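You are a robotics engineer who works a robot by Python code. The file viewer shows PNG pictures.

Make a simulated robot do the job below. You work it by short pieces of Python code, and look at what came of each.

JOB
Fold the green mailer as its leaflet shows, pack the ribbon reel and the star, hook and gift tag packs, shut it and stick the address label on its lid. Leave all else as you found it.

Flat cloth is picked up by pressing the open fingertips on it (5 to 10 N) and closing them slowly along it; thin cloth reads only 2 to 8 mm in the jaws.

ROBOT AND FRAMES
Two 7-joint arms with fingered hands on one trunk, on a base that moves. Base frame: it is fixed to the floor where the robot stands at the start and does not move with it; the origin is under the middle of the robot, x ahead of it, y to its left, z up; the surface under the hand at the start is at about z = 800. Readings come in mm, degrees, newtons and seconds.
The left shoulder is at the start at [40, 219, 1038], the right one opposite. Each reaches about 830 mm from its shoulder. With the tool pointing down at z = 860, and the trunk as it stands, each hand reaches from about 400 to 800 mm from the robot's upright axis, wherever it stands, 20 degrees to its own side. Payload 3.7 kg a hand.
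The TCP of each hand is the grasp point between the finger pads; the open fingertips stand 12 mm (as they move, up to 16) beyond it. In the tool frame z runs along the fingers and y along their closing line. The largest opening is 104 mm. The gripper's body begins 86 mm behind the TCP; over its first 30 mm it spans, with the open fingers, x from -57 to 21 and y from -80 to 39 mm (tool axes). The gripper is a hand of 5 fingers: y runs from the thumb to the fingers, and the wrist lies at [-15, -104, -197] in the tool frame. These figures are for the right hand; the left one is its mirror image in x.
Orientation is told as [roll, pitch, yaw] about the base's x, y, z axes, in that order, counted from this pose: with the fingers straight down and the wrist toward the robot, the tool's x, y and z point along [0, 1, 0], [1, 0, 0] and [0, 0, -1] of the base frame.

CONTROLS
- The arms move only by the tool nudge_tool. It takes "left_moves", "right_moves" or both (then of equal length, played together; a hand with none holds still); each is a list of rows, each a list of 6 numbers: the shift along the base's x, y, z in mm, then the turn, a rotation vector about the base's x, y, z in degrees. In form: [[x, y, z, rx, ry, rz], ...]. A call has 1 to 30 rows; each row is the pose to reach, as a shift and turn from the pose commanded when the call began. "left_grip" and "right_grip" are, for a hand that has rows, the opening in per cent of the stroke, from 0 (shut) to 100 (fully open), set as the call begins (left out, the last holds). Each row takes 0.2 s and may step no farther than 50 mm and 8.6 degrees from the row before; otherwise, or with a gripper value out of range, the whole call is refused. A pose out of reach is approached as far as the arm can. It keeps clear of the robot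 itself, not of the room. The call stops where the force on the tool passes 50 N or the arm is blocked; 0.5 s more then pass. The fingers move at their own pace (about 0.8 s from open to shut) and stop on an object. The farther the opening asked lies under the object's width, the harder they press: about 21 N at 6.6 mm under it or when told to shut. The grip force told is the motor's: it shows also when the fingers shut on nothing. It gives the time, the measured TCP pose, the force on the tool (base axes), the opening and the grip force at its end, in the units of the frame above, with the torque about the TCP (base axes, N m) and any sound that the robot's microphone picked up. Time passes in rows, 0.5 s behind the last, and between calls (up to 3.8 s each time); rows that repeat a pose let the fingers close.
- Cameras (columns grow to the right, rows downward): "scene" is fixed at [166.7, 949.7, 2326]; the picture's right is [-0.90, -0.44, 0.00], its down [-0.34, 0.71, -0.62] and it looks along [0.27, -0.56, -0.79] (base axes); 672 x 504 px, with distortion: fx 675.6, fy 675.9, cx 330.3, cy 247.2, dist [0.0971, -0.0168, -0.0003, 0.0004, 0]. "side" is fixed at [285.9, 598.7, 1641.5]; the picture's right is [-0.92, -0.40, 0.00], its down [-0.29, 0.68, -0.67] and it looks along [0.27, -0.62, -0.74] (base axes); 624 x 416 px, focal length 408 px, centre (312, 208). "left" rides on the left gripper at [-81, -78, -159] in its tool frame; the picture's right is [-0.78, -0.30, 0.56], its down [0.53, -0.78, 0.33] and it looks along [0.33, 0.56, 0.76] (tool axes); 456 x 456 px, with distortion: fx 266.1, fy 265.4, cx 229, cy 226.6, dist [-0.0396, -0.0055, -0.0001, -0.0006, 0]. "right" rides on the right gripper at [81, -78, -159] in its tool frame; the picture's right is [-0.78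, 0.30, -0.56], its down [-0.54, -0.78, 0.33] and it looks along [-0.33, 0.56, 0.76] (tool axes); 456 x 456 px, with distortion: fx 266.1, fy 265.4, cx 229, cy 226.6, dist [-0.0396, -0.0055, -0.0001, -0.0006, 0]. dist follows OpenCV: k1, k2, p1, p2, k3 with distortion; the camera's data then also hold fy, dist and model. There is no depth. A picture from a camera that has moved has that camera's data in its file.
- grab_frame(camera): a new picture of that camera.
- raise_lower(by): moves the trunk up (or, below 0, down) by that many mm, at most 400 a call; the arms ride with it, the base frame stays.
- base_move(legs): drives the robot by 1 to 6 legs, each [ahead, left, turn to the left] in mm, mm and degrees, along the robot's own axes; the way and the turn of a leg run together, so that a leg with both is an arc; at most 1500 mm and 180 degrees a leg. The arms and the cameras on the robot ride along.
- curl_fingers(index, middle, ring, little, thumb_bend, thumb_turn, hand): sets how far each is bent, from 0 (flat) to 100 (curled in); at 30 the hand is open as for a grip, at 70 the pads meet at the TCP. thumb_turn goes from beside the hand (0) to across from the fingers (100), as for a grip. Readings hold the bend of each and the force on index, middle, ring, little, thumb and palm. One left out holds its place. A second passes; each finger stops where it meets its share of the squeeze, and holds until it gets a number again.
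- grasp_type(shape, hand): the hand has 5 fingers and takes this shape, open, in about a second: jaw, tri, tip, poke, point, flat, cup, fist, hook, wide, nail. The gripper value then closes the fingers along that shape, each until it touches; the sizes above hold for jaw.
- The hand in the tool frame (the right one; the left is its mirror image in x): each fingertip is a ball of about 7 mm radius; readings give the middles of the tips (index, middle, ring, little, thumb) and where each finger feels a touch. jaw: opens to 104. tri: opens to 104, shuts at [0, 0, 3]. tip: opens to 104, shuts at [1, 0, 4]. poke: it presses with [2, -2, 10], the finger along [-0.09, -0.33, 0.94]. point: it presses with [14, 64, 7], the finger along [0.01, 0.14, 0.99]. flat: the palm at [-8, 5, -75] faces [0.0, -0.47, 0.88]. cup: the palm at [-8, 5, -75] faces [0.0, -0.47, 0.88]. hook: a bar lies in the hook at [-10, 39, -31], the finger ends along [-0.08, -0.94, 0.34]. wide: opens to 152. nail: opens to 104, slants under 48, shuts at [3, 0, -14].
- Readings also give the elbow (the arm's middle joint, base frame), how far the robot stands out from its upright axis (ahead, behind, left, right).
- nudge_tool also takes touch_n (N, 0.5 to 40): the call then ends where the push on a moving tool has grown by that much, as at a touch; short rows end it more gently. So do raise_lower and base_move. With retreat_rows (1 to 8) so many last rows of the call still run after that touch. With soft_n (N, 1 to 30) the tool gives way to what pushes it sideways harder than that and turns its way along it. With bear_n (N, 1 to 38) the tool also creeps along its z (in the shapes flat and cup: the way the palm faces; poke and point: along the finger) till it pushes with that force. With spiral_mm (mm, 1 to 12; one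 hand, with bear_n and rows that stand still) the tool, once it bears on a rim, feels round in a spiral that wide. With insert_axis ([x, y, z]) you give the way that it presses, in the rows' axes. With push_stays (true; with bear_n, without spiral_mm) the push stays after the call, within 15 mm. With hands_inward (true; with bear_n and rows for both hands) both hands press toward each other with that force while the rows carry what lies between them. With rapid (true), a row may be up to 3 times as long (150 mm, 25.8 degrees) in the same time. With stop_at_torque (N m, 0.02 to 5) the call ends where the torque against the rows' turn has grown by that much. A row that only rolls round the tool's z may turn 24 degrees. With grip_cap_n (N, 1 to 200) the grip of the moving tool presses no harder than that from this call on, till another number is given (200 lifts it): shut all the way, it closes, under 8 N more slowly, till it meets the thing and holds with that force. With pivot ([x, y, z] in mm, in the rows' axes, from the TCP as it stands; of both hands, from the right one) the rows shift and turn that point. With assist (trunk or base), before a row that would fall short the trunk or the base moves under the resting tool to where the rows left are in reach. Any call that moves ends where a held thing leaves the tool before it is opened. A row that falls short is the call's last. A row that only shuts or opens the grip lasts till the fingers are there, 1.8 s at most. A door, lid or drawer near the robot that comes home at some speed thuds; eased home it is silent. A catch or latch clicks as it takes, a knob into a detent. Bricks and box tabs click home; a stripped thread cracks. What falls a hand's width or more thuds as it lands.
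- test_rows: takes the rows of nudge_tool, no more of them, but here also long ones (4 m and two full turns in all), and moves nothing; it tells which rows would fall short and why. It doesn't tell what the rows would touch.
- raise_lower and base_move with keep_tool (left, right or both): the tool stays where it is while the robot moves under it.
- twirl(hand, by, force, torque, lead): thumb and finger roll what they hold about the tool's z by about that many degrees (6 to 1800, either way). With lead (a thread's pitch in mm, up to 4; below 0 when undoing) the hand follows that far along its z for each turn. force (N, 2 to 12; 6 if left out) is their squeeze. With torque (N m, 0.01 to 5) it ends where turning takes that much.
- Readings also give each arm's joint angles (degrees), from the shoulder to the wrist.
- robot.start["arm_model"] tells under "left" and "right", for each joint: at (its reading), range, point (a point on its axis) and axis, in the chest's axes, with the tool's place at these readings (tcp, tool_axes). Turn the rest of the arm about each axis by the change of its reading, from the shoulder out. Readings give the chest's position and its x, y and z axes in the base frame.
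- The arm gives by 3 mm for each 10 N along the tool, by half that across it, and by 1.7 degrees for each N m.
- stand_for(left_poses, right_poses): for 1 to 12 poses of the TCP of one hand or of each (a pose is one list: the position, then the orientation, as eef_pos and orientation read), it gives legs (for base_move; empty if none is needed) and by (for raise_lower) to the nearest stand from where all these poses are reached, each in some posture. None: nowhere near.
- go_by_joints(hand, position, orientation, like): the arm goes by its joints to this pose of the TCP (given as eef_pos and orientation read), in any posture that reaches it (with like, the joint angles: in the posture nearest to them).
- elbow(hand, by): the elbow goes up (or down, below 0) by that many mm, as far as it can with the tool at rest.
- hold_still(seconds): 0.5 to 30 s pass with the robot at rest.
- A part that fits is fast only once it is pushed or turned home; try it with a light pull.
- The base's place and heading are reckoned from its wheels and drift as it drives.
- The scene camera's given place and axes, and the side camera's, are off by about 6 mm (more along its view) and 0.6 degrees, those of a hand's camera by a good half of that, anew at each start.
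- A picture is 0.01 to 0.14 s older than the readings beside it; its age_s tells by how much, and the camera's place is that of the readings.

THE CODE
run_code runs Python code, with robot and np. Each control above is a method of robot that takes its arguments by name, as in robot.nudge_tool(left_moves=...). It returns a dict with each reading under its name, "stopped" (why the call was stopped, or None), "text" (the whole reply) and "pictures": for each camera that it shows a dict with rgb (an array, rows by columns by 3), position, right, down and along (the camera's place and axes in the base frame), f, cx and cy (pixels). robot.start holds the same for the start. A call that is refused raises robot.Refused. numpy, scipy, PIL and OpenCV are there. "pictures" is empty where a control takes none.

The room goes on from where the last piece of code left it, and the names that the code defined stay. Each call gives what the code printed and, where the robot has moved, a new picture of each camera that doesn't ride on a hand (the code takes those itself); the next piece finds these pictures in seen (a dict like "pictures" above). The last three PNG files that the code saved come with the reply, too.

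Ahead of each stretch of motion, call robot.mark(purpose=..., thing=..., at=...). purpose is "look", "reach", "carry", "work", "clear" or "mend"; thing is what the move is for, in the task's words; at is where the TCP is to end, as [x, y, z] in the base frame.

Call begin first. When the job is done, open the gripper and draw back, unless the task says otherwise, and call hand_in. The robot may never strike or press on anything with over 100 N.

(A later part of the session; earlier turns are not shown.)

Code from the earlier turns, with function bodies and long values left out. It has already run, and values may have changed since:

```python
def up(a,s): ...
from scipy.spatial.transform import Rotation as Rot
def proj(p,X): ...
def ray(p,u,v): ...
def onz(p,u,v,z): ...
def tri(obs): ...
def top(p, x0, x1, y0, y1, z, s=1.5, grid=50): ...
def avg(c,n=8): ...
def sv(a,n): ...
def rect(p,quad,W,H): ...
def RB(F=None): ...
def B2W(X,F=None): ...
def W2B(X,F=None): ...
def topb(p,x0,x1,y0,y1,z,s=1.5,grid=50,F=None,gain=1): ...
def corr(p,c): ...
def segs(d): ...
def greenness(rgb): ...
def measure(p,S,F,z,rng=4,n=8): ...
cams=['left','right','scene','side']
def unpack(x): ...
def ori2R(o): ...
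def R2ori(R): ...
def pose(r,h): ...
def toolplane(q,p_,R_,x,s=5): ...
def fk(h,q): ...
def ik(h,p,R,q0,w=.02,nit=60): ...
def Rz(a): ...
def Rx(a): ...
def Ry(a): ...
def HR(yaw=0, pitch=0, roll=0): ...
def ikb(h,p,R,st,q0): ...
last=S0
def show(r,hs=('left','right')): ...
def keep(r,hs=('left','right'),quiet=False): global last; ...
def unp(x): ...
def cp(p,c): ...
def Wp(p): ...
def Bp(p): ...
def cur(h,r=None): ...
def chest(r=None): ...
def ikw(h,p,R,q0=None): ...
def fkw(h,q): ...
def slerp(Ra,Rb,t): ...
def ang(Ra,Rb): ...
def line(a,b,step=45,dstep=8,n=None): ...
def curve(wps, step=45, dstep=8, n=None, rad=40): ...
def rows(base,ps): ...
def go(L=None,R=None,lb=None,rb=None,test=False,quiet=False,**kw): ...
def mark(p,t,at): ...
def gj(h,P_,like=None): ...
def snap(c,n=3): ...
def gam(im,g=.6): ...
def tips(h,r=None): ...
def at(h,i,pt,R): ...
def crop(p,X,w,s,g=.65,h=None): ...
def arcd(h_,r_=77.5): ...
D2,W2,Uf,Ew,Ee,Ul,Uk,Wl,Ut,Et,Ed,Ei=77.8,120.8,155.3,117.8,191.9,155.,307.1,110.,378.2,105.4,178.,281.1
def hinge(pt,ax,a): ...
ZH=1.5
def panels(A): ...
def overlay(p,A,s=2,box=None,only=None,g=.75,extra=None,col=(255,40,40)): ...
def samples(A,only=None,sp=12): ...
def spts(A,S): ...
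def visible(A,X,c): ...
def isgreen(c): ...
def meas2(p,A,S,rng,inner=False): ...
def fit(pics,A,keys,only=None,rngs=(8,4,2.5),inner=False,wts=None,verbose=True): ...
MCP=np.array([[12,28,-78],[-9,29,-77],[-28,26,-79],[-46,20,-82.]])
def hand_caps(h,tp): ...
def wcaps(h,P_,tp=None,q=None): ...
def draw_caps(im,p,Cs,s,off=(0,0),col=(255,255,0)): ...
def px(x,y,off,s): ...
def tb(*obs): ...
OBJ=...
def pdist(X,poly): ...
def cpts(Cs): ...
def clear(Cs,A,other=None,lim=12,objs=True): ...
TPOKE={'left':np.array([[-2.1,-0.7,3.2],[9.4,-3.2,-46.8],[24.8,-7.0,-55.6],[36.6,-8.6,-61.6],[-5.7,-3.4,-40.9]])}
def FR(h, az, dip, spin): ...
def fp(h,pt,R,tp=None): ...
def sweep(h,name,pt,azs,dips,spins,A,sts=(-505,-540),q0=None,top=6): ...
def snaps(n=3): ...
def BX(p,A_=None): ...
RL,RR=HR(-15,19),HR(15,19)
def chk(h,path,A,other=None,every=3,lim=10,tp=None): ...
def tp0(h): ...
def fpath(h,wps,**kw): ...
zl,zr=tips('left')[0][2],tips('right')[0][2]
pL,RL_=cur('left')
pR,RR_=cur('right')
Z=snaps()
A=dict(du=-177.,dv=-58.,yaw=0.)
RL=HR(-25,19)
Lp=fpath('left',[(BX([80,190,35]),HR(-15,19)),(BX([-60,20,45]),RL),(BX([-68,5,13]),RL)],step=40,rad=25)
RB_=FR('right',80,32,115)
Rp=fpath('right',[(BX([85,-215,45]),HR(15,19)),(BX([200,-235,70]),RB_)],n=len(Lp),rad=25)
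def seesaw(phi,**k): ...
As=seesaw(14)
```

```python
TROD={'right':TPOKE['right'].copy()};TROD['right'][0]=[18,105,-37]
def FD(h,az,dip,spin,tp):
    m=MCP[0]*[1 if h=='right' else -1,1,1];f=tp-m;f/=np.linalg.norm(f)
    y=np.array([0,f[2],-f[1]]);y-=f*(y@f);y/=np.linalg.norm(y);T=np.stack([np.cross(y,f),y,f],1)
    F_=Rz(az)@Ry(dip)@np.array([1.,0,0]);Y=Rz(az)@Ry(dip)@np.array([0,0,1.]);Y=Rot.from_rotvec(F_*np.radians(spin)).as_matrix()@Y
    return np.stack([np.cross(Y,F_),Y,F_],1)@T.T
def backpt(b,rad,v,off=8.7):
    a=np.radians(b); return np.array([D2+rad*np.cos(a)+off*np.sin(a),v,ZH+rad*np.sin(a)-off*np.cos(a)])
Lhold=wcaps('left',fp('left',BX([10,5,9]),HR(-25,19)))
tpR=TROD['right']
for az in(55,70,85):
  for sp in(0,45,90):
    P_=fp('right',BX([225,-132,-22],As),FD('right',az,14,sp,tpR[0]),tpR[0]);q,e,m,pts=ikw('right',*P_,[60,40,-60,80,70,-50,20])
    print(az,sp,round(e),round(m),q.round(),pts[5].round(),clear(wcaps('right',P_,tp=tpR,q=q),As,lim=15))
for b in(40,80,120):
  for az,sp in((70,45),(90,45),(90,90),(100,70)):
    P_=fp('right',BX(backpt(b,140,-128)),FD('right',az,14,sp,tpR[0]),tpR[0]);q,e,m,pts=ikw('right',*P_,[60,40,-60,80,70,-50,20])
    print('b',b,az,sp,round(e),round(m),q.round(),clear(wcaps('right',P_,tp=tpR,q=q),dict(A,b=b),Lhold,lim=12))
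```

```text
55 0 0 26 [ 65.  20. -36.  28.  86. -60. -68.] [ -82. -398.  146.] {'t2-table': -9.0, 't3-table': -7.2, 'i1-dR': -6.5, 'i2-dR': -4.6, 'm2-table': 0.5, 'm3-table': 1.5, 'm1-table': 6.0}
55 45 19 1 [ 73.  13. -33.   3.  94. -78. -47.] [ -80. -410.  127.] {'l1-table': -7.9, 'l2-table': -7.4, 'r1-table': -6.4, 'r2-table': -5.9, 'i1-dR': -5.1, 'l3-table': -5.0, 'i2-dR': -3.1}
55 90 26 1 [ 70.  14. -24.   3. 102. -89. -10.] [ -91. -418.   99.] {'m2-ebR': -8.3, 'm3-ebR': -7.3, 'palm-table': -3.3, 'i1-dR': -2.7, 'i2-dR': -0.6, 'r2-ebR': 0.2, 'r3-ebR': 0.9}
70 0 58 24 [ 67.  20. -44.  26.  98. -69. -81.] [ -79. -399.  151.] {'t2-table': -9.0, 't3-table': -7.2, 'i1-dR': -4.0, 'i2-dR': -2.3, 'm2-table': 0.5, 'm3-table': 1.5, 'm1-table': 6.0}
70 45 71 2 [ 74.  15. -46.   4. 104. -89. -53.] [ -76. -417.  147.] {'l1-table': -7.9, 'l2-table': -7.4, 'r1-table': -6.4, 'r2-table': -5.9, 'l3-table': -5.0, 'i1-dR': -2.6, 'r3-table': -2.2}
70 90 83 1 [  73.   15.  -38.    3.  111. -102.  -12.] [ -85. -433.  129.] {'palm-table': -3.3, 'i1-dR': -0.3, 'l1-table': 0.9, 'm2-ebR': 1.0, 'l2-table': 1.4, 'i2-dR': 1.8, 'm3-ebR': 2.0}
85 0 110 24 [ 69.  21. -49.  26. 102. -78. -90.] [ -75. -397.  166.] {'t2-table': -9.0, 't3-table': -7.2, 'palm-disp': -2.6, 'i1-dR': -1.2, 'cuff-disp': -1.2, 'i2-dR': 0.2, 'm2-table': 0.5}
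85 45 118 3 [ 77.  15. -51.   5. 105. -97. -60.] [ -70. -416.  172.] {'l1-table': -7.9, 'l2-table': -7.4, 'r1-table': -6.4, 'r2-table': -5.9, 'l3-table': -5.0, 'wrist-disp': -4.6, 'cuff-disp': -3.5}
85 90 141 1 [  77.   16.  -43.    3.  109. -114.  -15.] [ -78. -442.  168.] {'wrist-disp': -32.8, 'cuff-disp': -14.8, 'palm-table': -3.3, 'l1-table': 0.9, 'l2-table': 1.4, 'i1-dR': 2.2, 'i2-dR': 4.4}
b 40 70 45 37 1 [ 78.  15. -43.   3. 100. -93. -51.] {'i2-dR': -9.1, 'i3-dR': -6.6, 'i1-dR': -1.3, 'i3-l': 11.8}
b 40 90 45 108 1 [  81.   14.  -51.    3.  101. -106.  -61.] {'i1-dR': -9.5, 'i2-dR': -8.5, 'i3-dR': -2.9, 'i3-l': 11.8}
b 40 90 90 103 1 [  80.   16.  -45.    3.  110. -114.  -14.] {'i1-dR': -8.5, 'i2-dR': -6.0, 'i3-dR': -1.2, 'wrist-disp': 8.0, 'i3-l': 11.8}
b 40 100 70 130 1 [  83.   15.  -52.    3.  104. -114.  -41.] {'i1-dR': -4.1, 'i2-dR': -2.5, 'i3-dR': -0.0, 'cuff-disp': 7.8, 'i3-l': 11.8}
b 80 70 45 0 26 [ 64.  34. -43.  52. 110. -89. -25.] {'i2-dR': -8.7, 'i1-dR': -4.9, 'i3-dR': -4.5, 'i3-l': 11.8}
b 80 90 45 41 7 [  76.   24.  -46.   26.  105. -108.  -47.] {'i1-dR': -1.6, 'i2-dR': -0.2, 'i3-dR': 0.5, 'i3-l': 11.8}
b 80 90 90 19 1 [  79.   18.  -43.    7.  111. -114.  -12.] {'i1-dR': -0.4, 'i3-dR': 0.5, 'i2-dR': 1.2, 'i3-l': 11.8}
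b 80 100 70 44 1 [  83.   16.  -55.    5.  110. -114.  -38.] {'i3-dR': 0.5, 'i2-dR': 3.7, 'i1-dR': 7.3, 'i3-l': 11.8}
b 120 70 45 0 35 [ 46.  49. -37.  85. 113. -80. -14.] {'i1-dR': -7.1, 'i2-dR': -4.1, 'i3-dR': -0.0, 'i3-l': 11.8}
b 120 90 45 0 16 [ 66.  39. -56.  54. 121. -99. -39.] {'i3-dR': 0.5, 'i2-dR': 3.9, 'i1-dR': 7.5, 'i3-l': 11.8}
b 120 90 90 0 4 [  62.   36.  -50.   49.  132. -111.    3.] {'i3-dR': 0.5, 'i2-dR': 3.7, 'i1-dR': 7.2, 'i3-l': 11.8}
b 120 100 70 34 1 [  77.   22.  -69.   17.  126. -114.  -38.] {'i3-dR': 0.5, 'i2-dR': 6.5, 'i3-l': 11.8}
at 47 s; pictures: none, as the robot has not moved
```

```python
RB_=FR('right',80,18,120)
Rp=fpath('right',[(BX([85,-215,45]),HR(15,19)),(BX([200,-215,62]),RB_)],rad=25,dstep=7.8)
Lp=fpath('left',[(BX([80,190,35]),HR(-15,19)),(BX([-60,20,45]),RL),(BX([-68,5,13]),RL)],n=len(Rp),rad=25)
print(len(Lp),go(Lp,Rp,test=True)[:30]);chk('right',Rp,A,Lp,every=4)
mark('reach','green mailer back wall',Rp[-1][0])
r=go(Lp,Rp,quiet=True);print(tips('left')[0])
mark('work','green mailer: tip it to raise the back wall',BX([-66,5,0]))
Lp=fpath('left',[(BX([-68,5,8]),RL),(BX([-68.5,5,-1]),RL)],n=7)
r=go(Lp);print(tips('left')[0],tips('right')[0])
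Z=snaps()
A1=fit([Z[c] for c in cams],seesaw(12),['du','dv','yaw','dz','tv','b','l','f'],rngs=(30,20,12,6,3))
sv(np.hstack([overlay(Z[c],A1,1.6) for c in('left','right')]),'a.png')
sv(overlay(Z['side'],A1,3,(170,120,470,416)),'b.png')
```

```text
13 every row is in reach
left fin
r 0 [ -90. -274.   41.] e0 m45 [65, 54, -75, 99, 38, -41, 51] {}
r 4 [ -52. -276.   52.] e0 m55 [51, 46, -51, 89, 46, -43, 55] {}
r 8 [ -16. -276.   56.] e0 m61 [47, 38, -38, 79, 49, -44, 68] {}
r 12 [  20. -275.   60.] e0 m50 [43, 27, -23, 70, 46, -46, 82] {}
[-242.81818829  -51.80962788   11.5121298 ]
t 52.7 stopped: None
 l: p [-248.7  -51.2    1.6] ypr [-24.9  19.1  -0.4] F [-0.   0.1  2.7] T [-0.05 -0.03  0.  ] poke w 0.0 ff [2.8, 0.1, 0.1, 0.0, 0.0, 0.0] q [26, 24, -51, 125, 5, -74, 38]
 r: p [  20.7 -274.6   58.4] ypr [-39.1 -20.   67. ] F [-0.3  0.1  0.4] T [-0.03  0.02  0.01] poke w 0.0 ff [0.0, 0.1, 0.0, 0.0, 0.0, 0.0] q [72, 44, -84, 71, 59, -20, 117]
  | left joints allow a turn about the tool's z of: [250.0, -60.0]
[-247.56979143  -53.38660025   -0.45425042] [  22.9994584  -272.13226926   59.34583225]
fit {'du': (-180.6, 0.3), 'dv': (-56.1, 0.4), 'yaw': (0.2, 0.1), 'dz': (11.8, 0.5), 'tv': (-17.4, 0.5), 'b': (-0.1, 1.3), 'l': (-2.5, 1.1), 'f': (-5.8, 1.6)} n [67, 14, 110, 129] med 0.26
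at 53 s; pictures: scene, side, a.png, b.png
```

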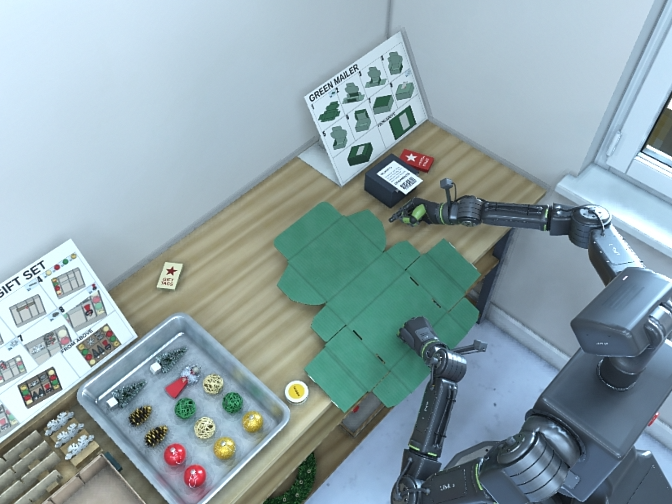

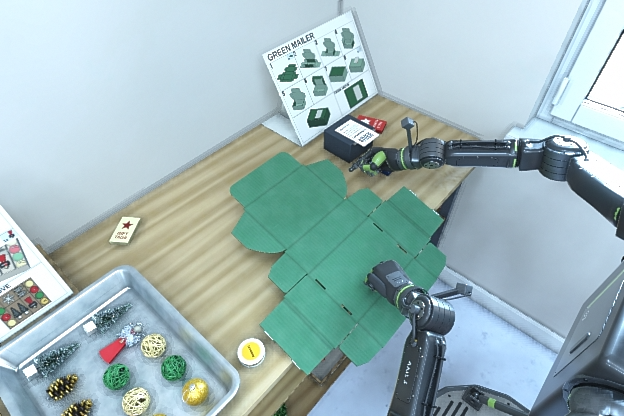

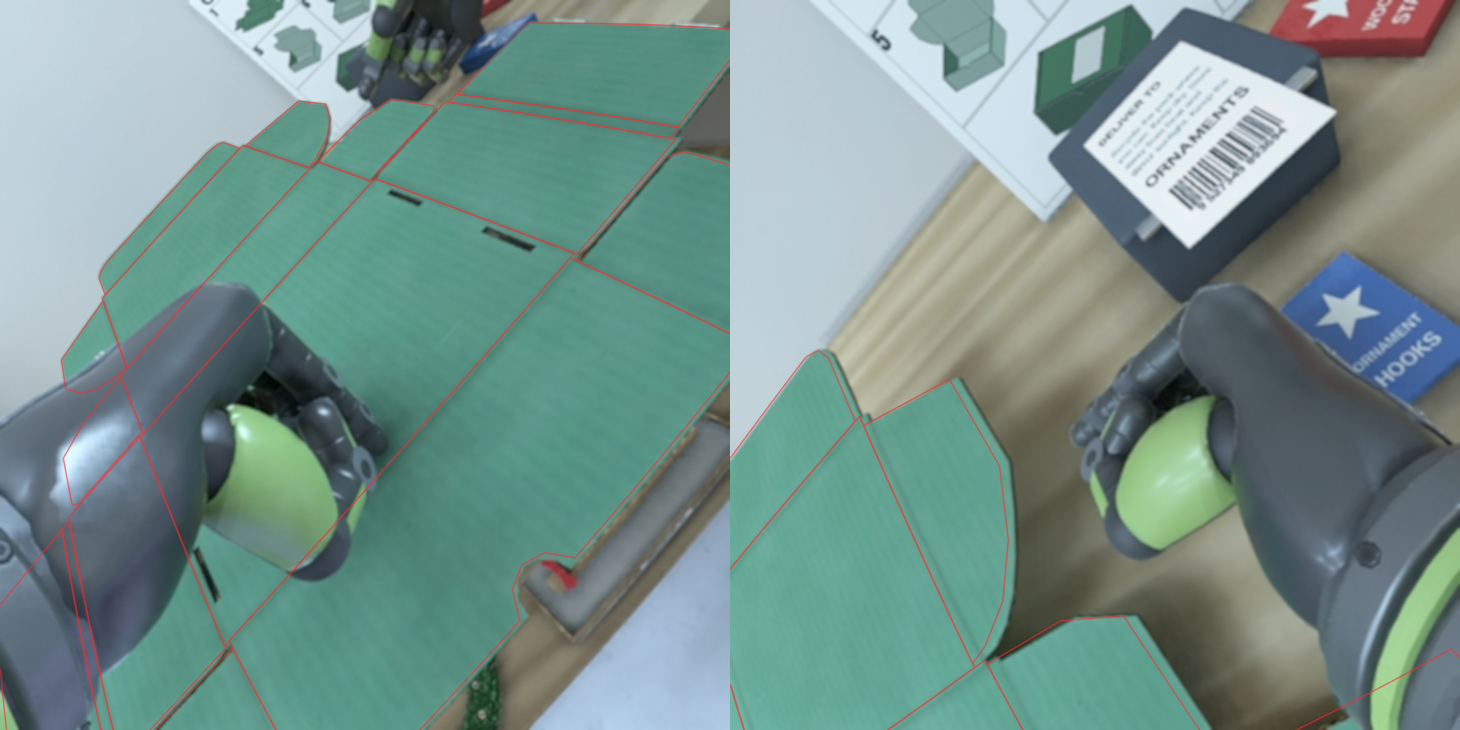

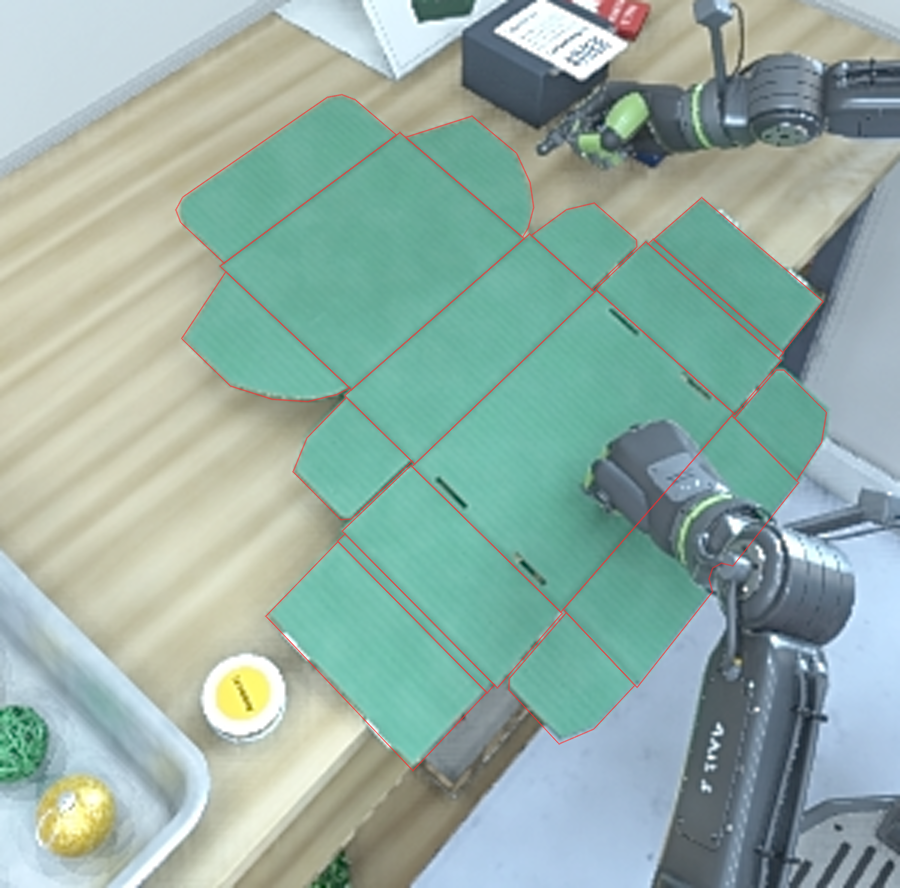

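```python
As=dict(A1,dv=-58.5)
print(panels(As)['dR'].round())
for az,dip,sp in((80,10,125),(85,10,120),(85,12,135),(90,8,125)):
    P_=fp('right',[50,-208,58],FR('right',az,dip,sp),tp0('right'));q,e,m,pts=ikw('right',*P_)
    print(az,dip,sp,round(e),round(m),q.round(),clear(wcaps('right',P_,q=q),As,lim=16))
Lhold=wcaps('left',fp('left',BX([12,5,9]),HR(-25,19)))
for b in(20,50,80,110,125):
  for az,dip,sp in((85,8,130),(90,10,110),(95,15,90)):
    P_=fp('right',BX(backpt(b,155,-148)),FR('right',az,dip,sp),tp0('right'));q,e,m,pts=ikw('right',*P_)
    print('b',b,az,dip,sp,round(e),round(m),q.round(),clear(wcaps('right',P_,q=q),dict(A,b=b),Lhold,lim=8))
for b in(110,120,130): print(b,clear(Lhold,dict(A,b=b,l=8)))
```

```text
[[ -31. -168.   60.]
 [ -28. -180.   61.]
 [ -17. -201.   64.]
 [   2. -220.   69.]
 [  31. -236.   77.]
 [  85. -236.   91.]
 [ 107. -168.   97.]]
80 10 125 0 51 [ 57.  28. -52.  61.  56. -33. 103.] {'t2-dR': -8.6, 't3-dR': -8.4, 'm3-dR': 8.2, 'm2-dR': 9.4, 'i2-dR': 12.4, 'i3-dR': 14.6, 'i1-dR': 14.8}
85 10 120 0 53 [ 61.  30. -63.  57.  78. -23.  85.] {'t2-dR': -10.0, 't3-dR': -8.2, 'm3-dR': 10.8, 'm2-dR': 11.5, 'i2-dR': 12.6, 'i3-dR': 14.6, 'i1-dR': 14.9}
85 12 135 0 51 [ 67.  28. -63.  53.  75. -40.  96.] {'t3-dR': -6.6, 't2-dR': -5.7, 'm3-dR': 4.6, 'm2-dR': 6.2, 'r2-dR': 12.5, 'i2-dR': 13.0, 'r3-dR': 13.5}
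90 8 125 0 47 [ 60.  26. -52.  49.  87. -34.  69.] {'t2-dR': -9.7, 't3-dR': -8.1, 'm3-dR': 11.0, 'm2-dR': 11.7, 'i3-dR': 14.6, 'i2-dR': 14.7, 'palm-table': 15.1}
b 20 85 8 130 0 51 [ 63.  28. -61.  53.  79. -32.  89.] {'m2-dR': -6.1, 'm3-dR': -5.1, 'i3-dR': 0.5, 'i2-dR': 0.7, 'r2-dR': 4.9, 't3-dR': 5.0, 'i1-dR': 5.6}
b 20 90 10 110 0 28 [  80.   28. -117.   47.   51.   18.  144.] {'palm-table': -1.8, 'i2-dR': -1.3, 'm2-dR': -0.4, 'm3-dR': 0.3, 'l1-table': 0.4, 'i3-dR': 0.5, 'l2-table': 0.9}
b 20 95 15 90 0 14 [ 67.  17. -90.  16.  21.  43. 140.] {'i2-dR': -5.8, 't2-dR': -5.5, 'wrist-table': -5.3, 't3-dR': -3.7, 'i3-dR': -1.6, 'i1-dR': -0.6, 'palm-table': 0.4}
b 50 85 8 130 0 61 [ 63.  38. -58.  75.  67. -41. 109.] {'m2-dR': -8.2, 'm3-dR': -3.0, 'i3-dR': 0.5, 'i2-dR': 2.4, 'r2-dR': 4.2, 'i1-dR': 6.9, 't3-dR': 7.3}
b 50 90 10 110 0 64 [ 62.  41. -66.  73.  84. -17.  80.] {'m2-dR': -7.7, 'm3-dR': -6.7, 'i3-dR': 0.5, 'i2-dR': 2.9, 't3-dR': 5.3, 'r2-dR': 5.9, 'i1-dR': 6.7}
b 50 95 15 90 0 48 [ 76.  39. -99.  61.  44.  23. 122.] {'m2-dR': -1.2, 'm3-dR': -0.3, 'i3-dR': 0.5, 'i2-dR': 1.5, 't3-dR': 2.3, 'i1-dR': 3.9, 't2-dR': 3.9}
b 80 85 8 130 0 47 [ 53.  44. -44.  97.  57. -54. 119.] {'m2-dR': -6.3, 'i3-dR': 0.5, 'm3-dR': 1.4, 'i2-dR': 3.2, 't3-dR': 3.3, 't2-dR': 6.3, 'r2-dR': 6.4}
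b 80 90 10 110 0 48 [ 48.  48. -47.  96.  59. -29. 101.] {'m2-dR': -7.4, 'm3-dR': -4.3, 'i3-dR': 0.5, 't3-dR': 3.4, 'i2-dR': 5.1, 'r2-dR': 5.3}
b 80 95 15 90 0 57 [ 72.  54. -89.  87.  57.  10. 104.] {'m2-dR': -5.3, 'm3-dR': -4.3, 'i3-dR': 0.5, 't3-dR': 2.2, 'i2-dR': 6.0, 'r2-dR': 6.8, 't2-dR': 7.1}
b 110 85 8 130 0 27 [ 37.  47. -29. 117.  51. -62. 124.] {'t3-dR': -6.0, 't2-dR': -5.1, 'm2-dR': -4.4, 'i3-dR': 0.5, 'm3-dR': 1.0, 'm1-dR': 1.9, 'i2-dR': 2.5}
b 110 90 10 110 0 29 [ 28.  50. -27. 115.  49. -38. 106.] {'m2-dR': -6.3, 't3-dR': -3.3, 'm3-dR': -2.4, 'i3-dR': 0.5, 't2-dR': 0.8, 'i2-dR': 5.6, 'r2-dR': 6.3}
b 110 95 15 90 0 37 [ 42.  61. -55. 107.  55.  -2.  93.] {'m2-dR': -7.0, 'm3-dR': -6.0, 't3-dR': -2.5, 'i3-dR': 0.5, 't2-dR': 3.4, 'r2-dR': 5.2}
b 125 85 8 130 0 20 [ 26.  46. -21. 124.  48. -64. 123.] {'t2-dR': -9.5, 't3-dR': -6.2, 'm2-dR': -4.1, 'm3-dR': -1.1, 'i3-dR': 0.5, 'm1-dR': 0.7, 'i2-dR': 1.8}
b 125 90 10 110 0 22 [ 16.  49. -19. 122.  46. -39. 105.] {'t3-dR': -7.3, 'm2-dR': -6.1, 't2-dR': -5.2, 'm3-dR': -2.9, 'i3-dR': 0.5, 'i2-dR': 5.2, 'm1-dR': 6.0}
b 125 95 15 90 0 31 [ 26.  61. -41. 113.  49.  -4.  94.] {'m2-dR': -7.0, 'm3-dR': -6.0, 't3-dR': -5.5, 't2-dR': -0.8, 'i3-dR': 0.5, 'r2-dR': 5.0}
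110 {'palm-l': -1.3, 'i3-base': 0.5, 'l1-l': 3.2, 'i3-table': 3.2, 'r1-l': 5.0, 'm1-l': 9.8}
120 {'palm-l': -14.0, 'm1-l': -9.5, 'r1-l': -9.4, 'l1-l': -9.2, 'i1-l': -1.9, 'l1-b': -0.6, 'i3-base': 0.5}
130 {'wrist-t': -29.8, 'cuff-l': -18.3, 'palm-l': -14.2, 'cuff-t': -13.9, 'wrist-l': -13.6, 'r1-b': -9.5, 'm1-b': -9.4}
at 53 s; pictures: none, as the robot has not moved
```

```python
for yw,pt in((-5,19),(-5,28),(0,35),(5,30)):
    P_=fp('left',BX([10,10,9]),HR(yw,pt));q,e,m,pts=ikw('left',*P_);Lh=wcaps('left',P_,q=q)
    print(yw,pt,round(m),[(b,min([v for k,v in clear(Lh,dict(A,b=b,l=8),lim=40).items() if k.split('-')[1] in('b','l','t','dL')]+[40])) for b in(105,115,125)])
RB_=FR('right',84,12,128)
Rp=fpath('right',[([48,-245,60],RB_),([52,-214,64],RB_)],step=20,rad=15)
mark('reach','green mailer back wall',Rp[-1][0])
r=go(R=Rp);print(tips('right')[0])
Z=snaps()
A1=fit([Z[c] for c in cams],A1,['du','dv','yaw','dz','tv','b','l','f'],rngs=(6,3))
sv(np.hstack([overlay(Z[c],A1,1.6) for c in('left','right')]),'a.png')
```

```text
-5 19 32 [(105, 40), (115, 0.3), (125, -14.0)]
-5 28 33 [(105, 40), (115, 11.9), (125, -9.2)]
0 35 32 [(105, 40), (115, 40), (125, 0.4)]
5 30 28 [(105, 40), (115, 15.6), (125, -5.9)]
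t 54.0 stopped: None
 l: p [-249.   -51.2    1.1] ypr [-25.   19.1  -0.4] F [-1.7 -0.3  3.3] T [ 0.04 -0.01 -0.03] poke w 0.0 ff [3.6, 0.1, 0.1, 0.0, 0.1, 0.1] q [26, 23, -51, 125, 5, -74, 38]
 r: p [  50.6 -216.2   62.8] ypr [-37.1 -30.   68.2] F [ 0.5 -0.3 -0.7] T [-0.02  0.02  0.02] poke w 0.0 ff [0.0, 0.1, 0.0, 0.0, 0.1, 0.0] q [75, 33, -86, 57, 85, -24, 101]
  | right joints allow a turn about the tool's z of: [40.0, -70.0]
[  52.950451   -213.7738545    63.75064534]
fit {'du': (-180.2, 0.3), 'dv': (-56.9, 0.4), 'yaw': (0.1, 0.1), 'dz': (11.4, 0.5), 'tv': (-17.6, 0.5), 'b': (-0.6, 1.2), 'l': (-1.5, 1.0), 'f': (-4.4, 1.8)} n [64, 25, 103, 124] med 0.25
at 54 s; pictures: scene, side, a.png
```

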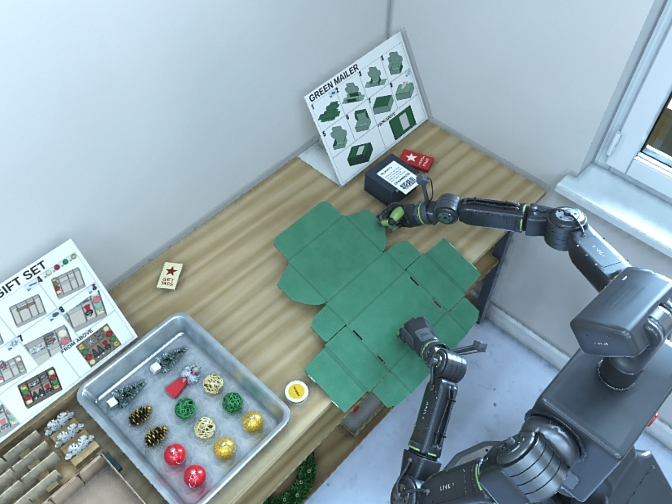

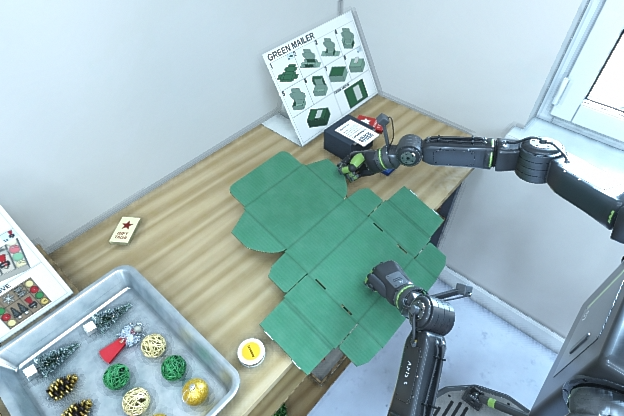

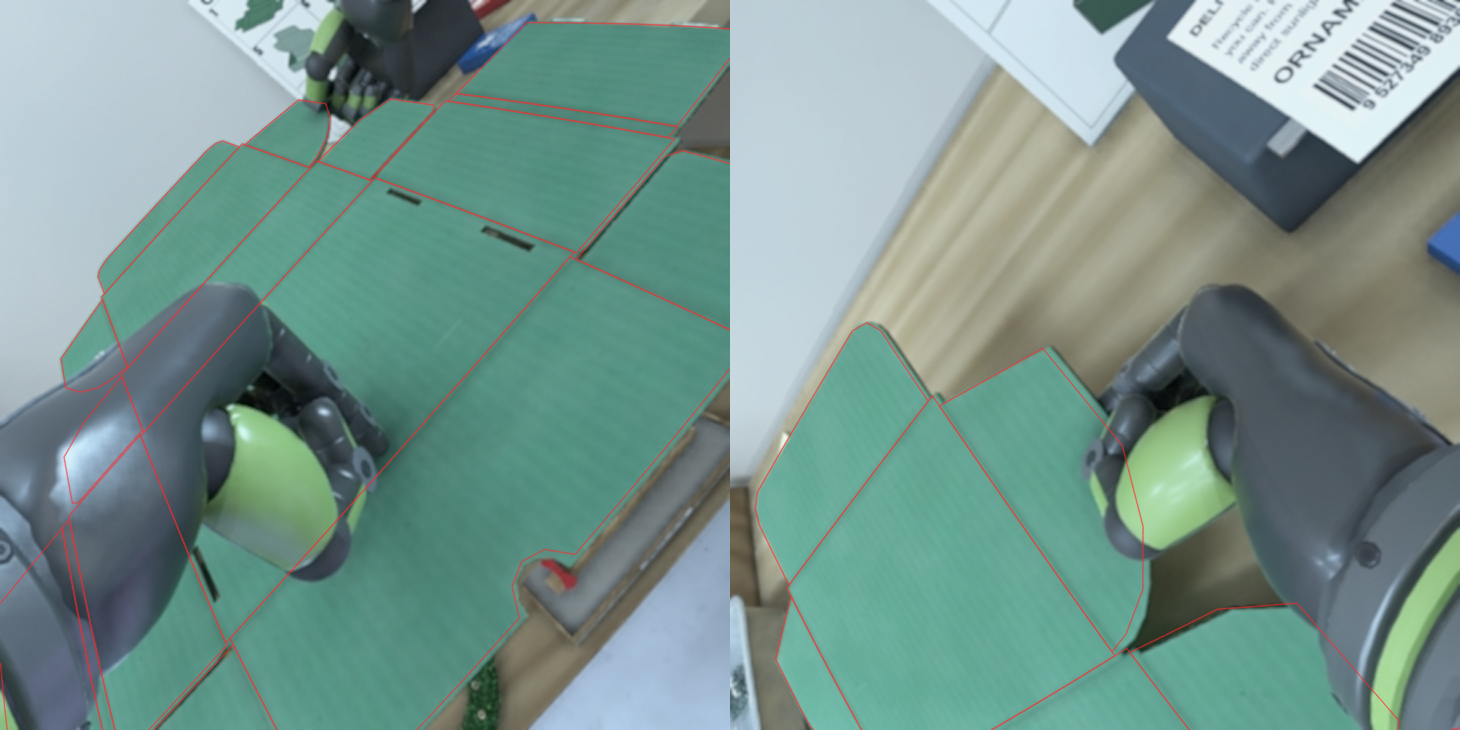

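```python
RL=HR(-5,28)
Lp=fpath('left',[([-247,-53,10],HR(-25,19)),([-240,-52,24],HR(-22,20)),([-185,-48,38],HR(-10,26)),([-168,-48,24],RL)],step=14,rad=12)
Rp=fpath('right',[([53,-214,56],RB_)],n=3)
mark('work','green mailer: hold the base down',Lp[-1][0])
r=go(Lp,Rp);print(tips('left')[0],tips('right')[0])
Z=snaps()
A1=fit([Z[c] for c in cams],seesaw(13),['du','dv','yaw','dz','tv','tu','b','l'],rngs=(16,10,6,3))
sv(np.hstack([overlay(Z[c],A1,1.6) for c in('left','right')]),'a.png')
```

```text
t 56.1 stopped: None
 l: p [-168.5  -44.7   24.7] ypr [-5.  28.   0.1] F [-0.4  0.8 -0.5] T [-0.   -0.05  0.01] poke w 0.0 ff [0.1, 0.0, 0.1, 0.0, 0.1, 0.1] q [30, 13, -50, 113, -17, -78, 50]
 r: p [  49.5 -216.9   56.5] ypr [-36.6 -30.2  68.3] F [ 0.1 -0.4 -0.6] T [-0.04  0.02 -0.01] poke w 0.0 ff [0.5, 0.0, 0.0, 0.0, 0.0, 0.0] q [76, 32, -88, 56, 88, -23, 98]
  | left joints allow a turn about the tool's z of: [260.0, -50.0]
  | right joints allow a turn about the tool's z of: [40.0, -20.0]
[-167.20920645  -46.94737958   21.73609405] [  51.95283611 -214.14896731   56.57937815]
fit {'du': (-181.1, 0.4), 'dv': (-57.0, 0.4), 'yaw': (0.0, 0.1), 'dz': (6.6, 1.0), 'tv': (-14.9, 0.7), 'tu': (-0.3, 0.1), 'b': (0.4, 1.6), 'l': (-1.8, 1.3)} n [36, 27, 100, 111] med 0.25
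at 56 s; pictures: scene, side, a.png
```

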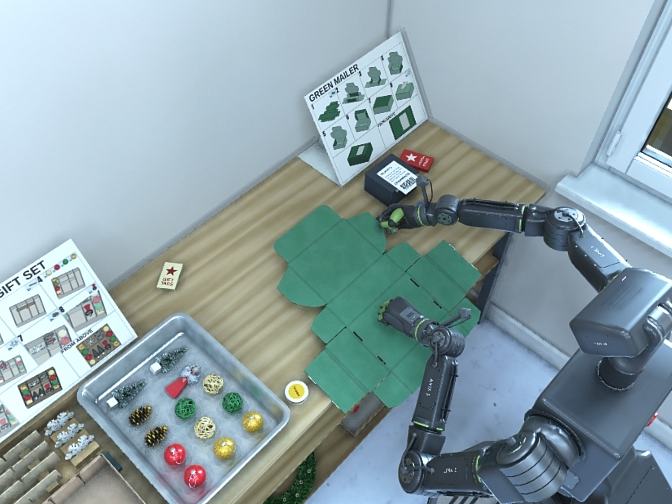

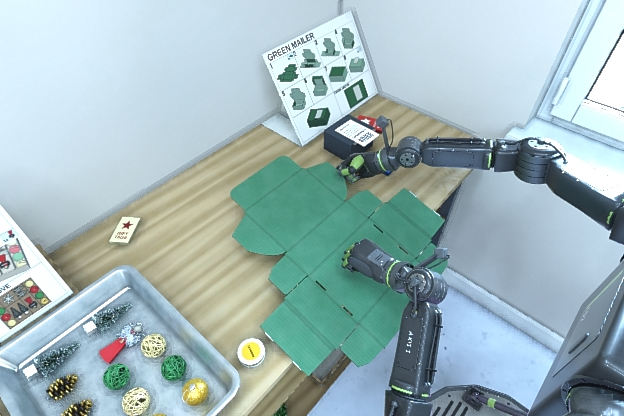

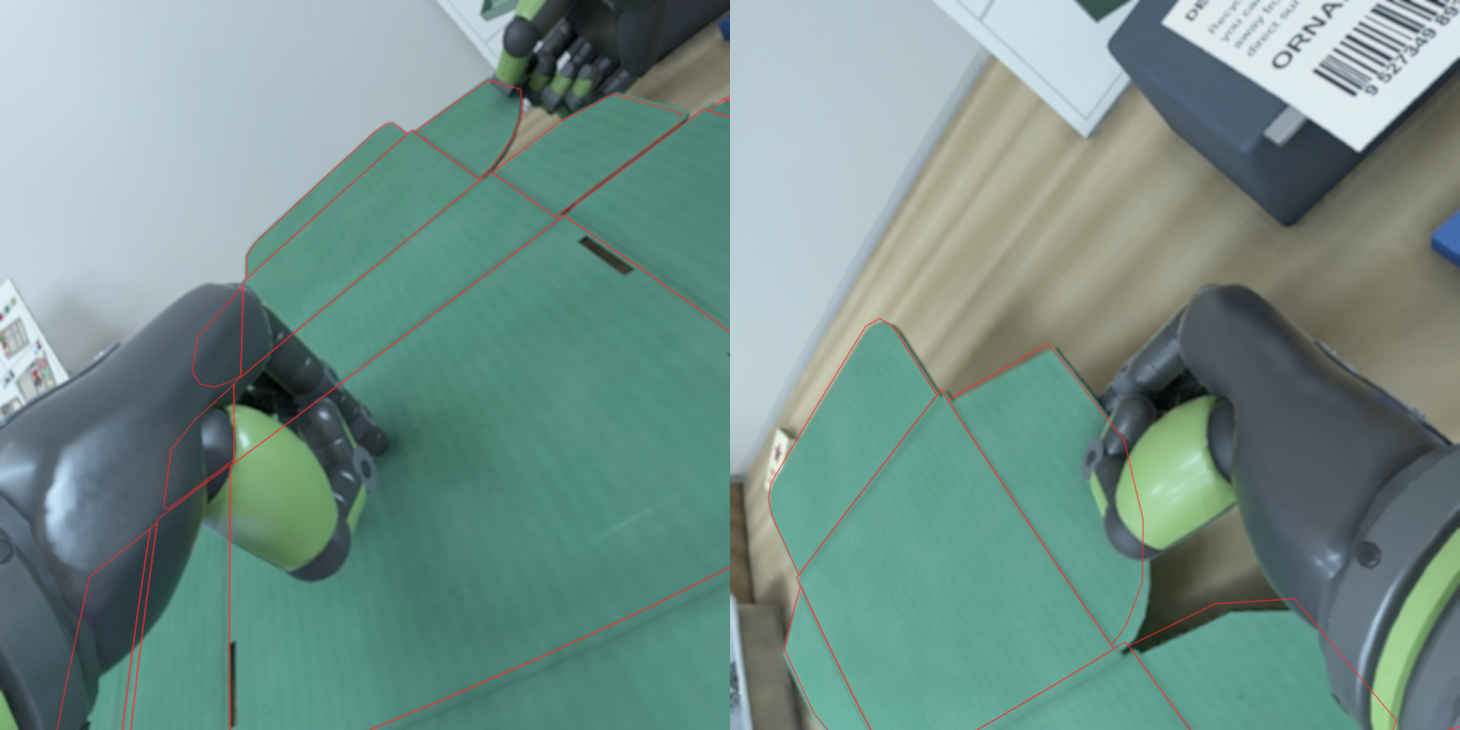

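```python
p,R=cur('left')
r=go(L=[(p+[0,0,-z_],R) for z_ in(3,6,9,12,13,13,13)],bear_n=16,push_stays=True)
print(tips('left')[0],tips('right')[0],r['left_fingertips'][0],r['right_fingertips'][0])
Z=snaps()
A1=fit([Z[c] for c in cams],dict(A,du=-179,b=20,dR=3),['du','dv','yaw','tv','b','l','dR'],rngs=(16,10,6,3))
sv(np.hstack([overlay(Z[c],A1,1.6) for c in('left','right')]),'a.png')
```

```text
t 58.0 stopped: None
 l: p [-165.2  -43.5   10.2] ypr [-4.9 29.2 -0.2] F [-3.   0.8 16.9] T [-0.09 -0.08  0.01] poke w 0.0 ff [16.8, 0.0, 0.1, 0.0, 0.0, 0.0] q [28, 13, -51, 111, -19, -74, 51]
 r: p [  49.5 -214.8   56.1] ypr [-36.6 -30.2  68.3] F [-0.4 -0.3 -2.4] T [ 0.03 -0.   -0.01] poke w 0.0 ff [2.1, 0.1, 0.1, 0.0, 0.1, 0.1] q [76, 32, -88, 56, 89, -23, 98]
  | left joints allow a turn about the tool's z of: [260.0, -40.0]
[-162.84699579  -46.18306594    8.22308495] [  53.78654265 -212.87608851   56.38847927] [-2.5, 1.3, 3.0] [2.8, 1.8, 3.3]
fit {'du': (-180.2, 0.2), 'dv': (-57.4, 0.3), 'yaw': (0.3, 0.1), 'tv': (-0.5, 0.4), 'b': (13.5, 1.2), 'l': (6.8, 1.2), 'dR': (11.9, 1.3)} n [39, 36, 103, 116] med 0.24
at 58 s; pictures: scene, side, a.png
```

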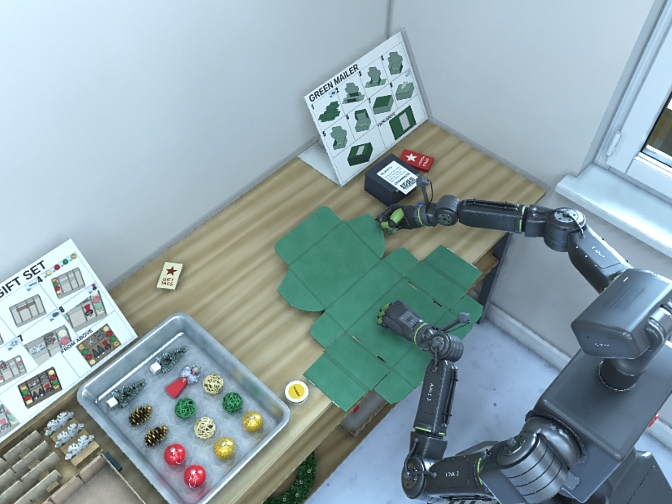

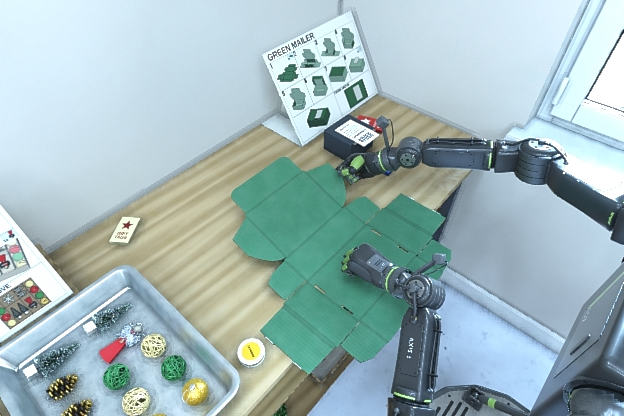

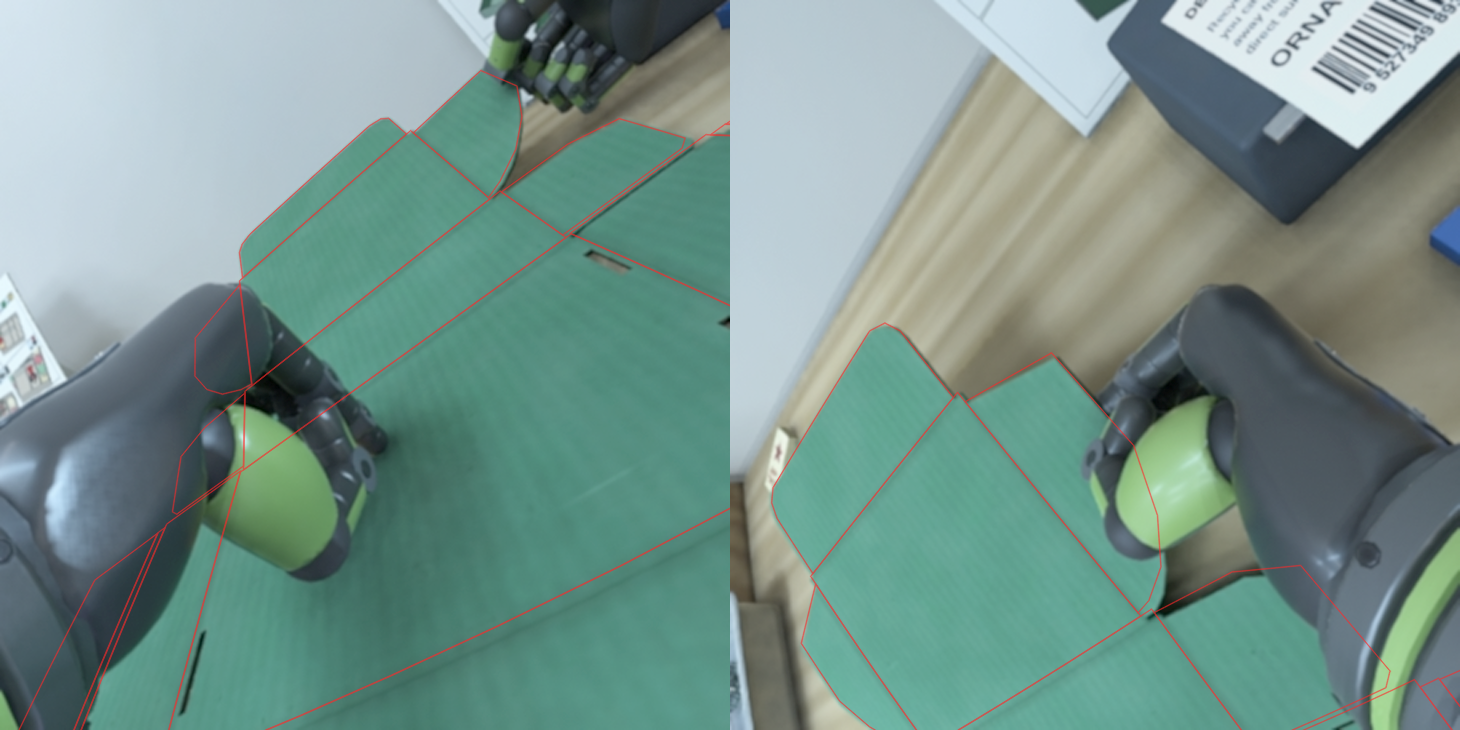

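```python
A=dict(du=-180.2,dv=-57.4,yaw=.2)
def polar(th,rad,v): return np.array([A['du']+D2+rad*np.cos(np.radians(th)),v,ZH+rad*np.sin(np.radians(th))])
def bpose(th):
    f=np.clip((th-20)/70,0,1)
    return fp('right',polar(th,166+6*min(1,f*2),-213+5*min(1,f*2.5)),FR('right',84+4*f,12-2*f,128-26*f),tp0('right'))
Rp=[bpose(th) for th in np.arange(23,61,4.6)]
chk('right',Rp,lambda i:dict(A,b=(23+4.6*i)-12,l=12,dR=20),[cur('left')],every=4)
mark('work','green mailer back wall',bpose(115)[0])
r=go(R=Rp)
print(tips('right')[0],r['right_fingertips'][0])
Z=snaps()
A1=fit([Z[c] for c in cams],dict(A,b=48,l=12,dR=20),['du','dv','yaw','tv','b','l','dR'],rngs=(24,16,10,6,3))
sv(np.hstack([overlay(Z[c],A1,1.6) for c in('left','right')]),'a.png')
```

```text
r 0 [  47. -214.   66.] e0 m54 [65, 31, -63, 58, 72, -33, 96] {'i3-dR': -7.8, 'i2-dR': -2.1, 'm2-dR': 0.0, 'm3-dR': 1.0, 'r2-dR': 9.0}
r 4 [  21. -211.  113.] e0 m49 [50, 26, -31, 72, 54, -46, 88] {'i3-dR': -7.6, 'i2-dR': -2.5, 'm2-dR': -0.9, 'm3-dR': 0.1, 'r2-dR': 5.5, 'r3-dR': 7.4}
r 8 [ -20. -210.  149.] e0 m49 [42, 26, -20, 86, 50, -50, 85] {'i3-dR': -7.9, 'i2-dR': -1.9, 'm2-dR': -0.7, 'm3-dR': 1.2, 'r2-dR': 6.1, 'r3-dR': 9.8}
t 60.4 stopped: None
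 l: p [-165.   -43.4    9.9] ypr [-4.9 29.1 -0.1] F [-2.1  2.3 17.9] T [-0.07 -0.08  0.01] poke w 0.0 ff [17.1, 0.1, 0.0, 0.0, 0.1, 0.0] q [28, 14, -51, 110, -19, -73, 52]
 r: p [ -19.4 -211.8  149.7] ypr [-28.1 -17.5  76.9] F [ 0.7 -1.  -1.1] T [-0.01 -0.   -0.02] poke w 0.0 ff [1.9, 0.0, 0.0, 0.1, 0.1, 0.0] q [74, 49, -82, 87, 53, -19, 126]
  | right joints allow a turn about the tool's z of: [100.0, -110.0]
[ -17.86255995 -209.05918124  150.8569757 ] [1.8, -0.3, 2.8]
fit {'du': (-179.8, 0.3), 'dv': (-56.8, 0.2), 'yaw': (0.4, 0.1), 'tv': (-0.9, 0.2), 'b': (53.1, 0.9), 'l': (8.4, 0.9), 'dR': (16.1, 1.5)} n [33, 40, 102, 105] med 0.25
at 60 s; pictures: scene, side, a.png
```

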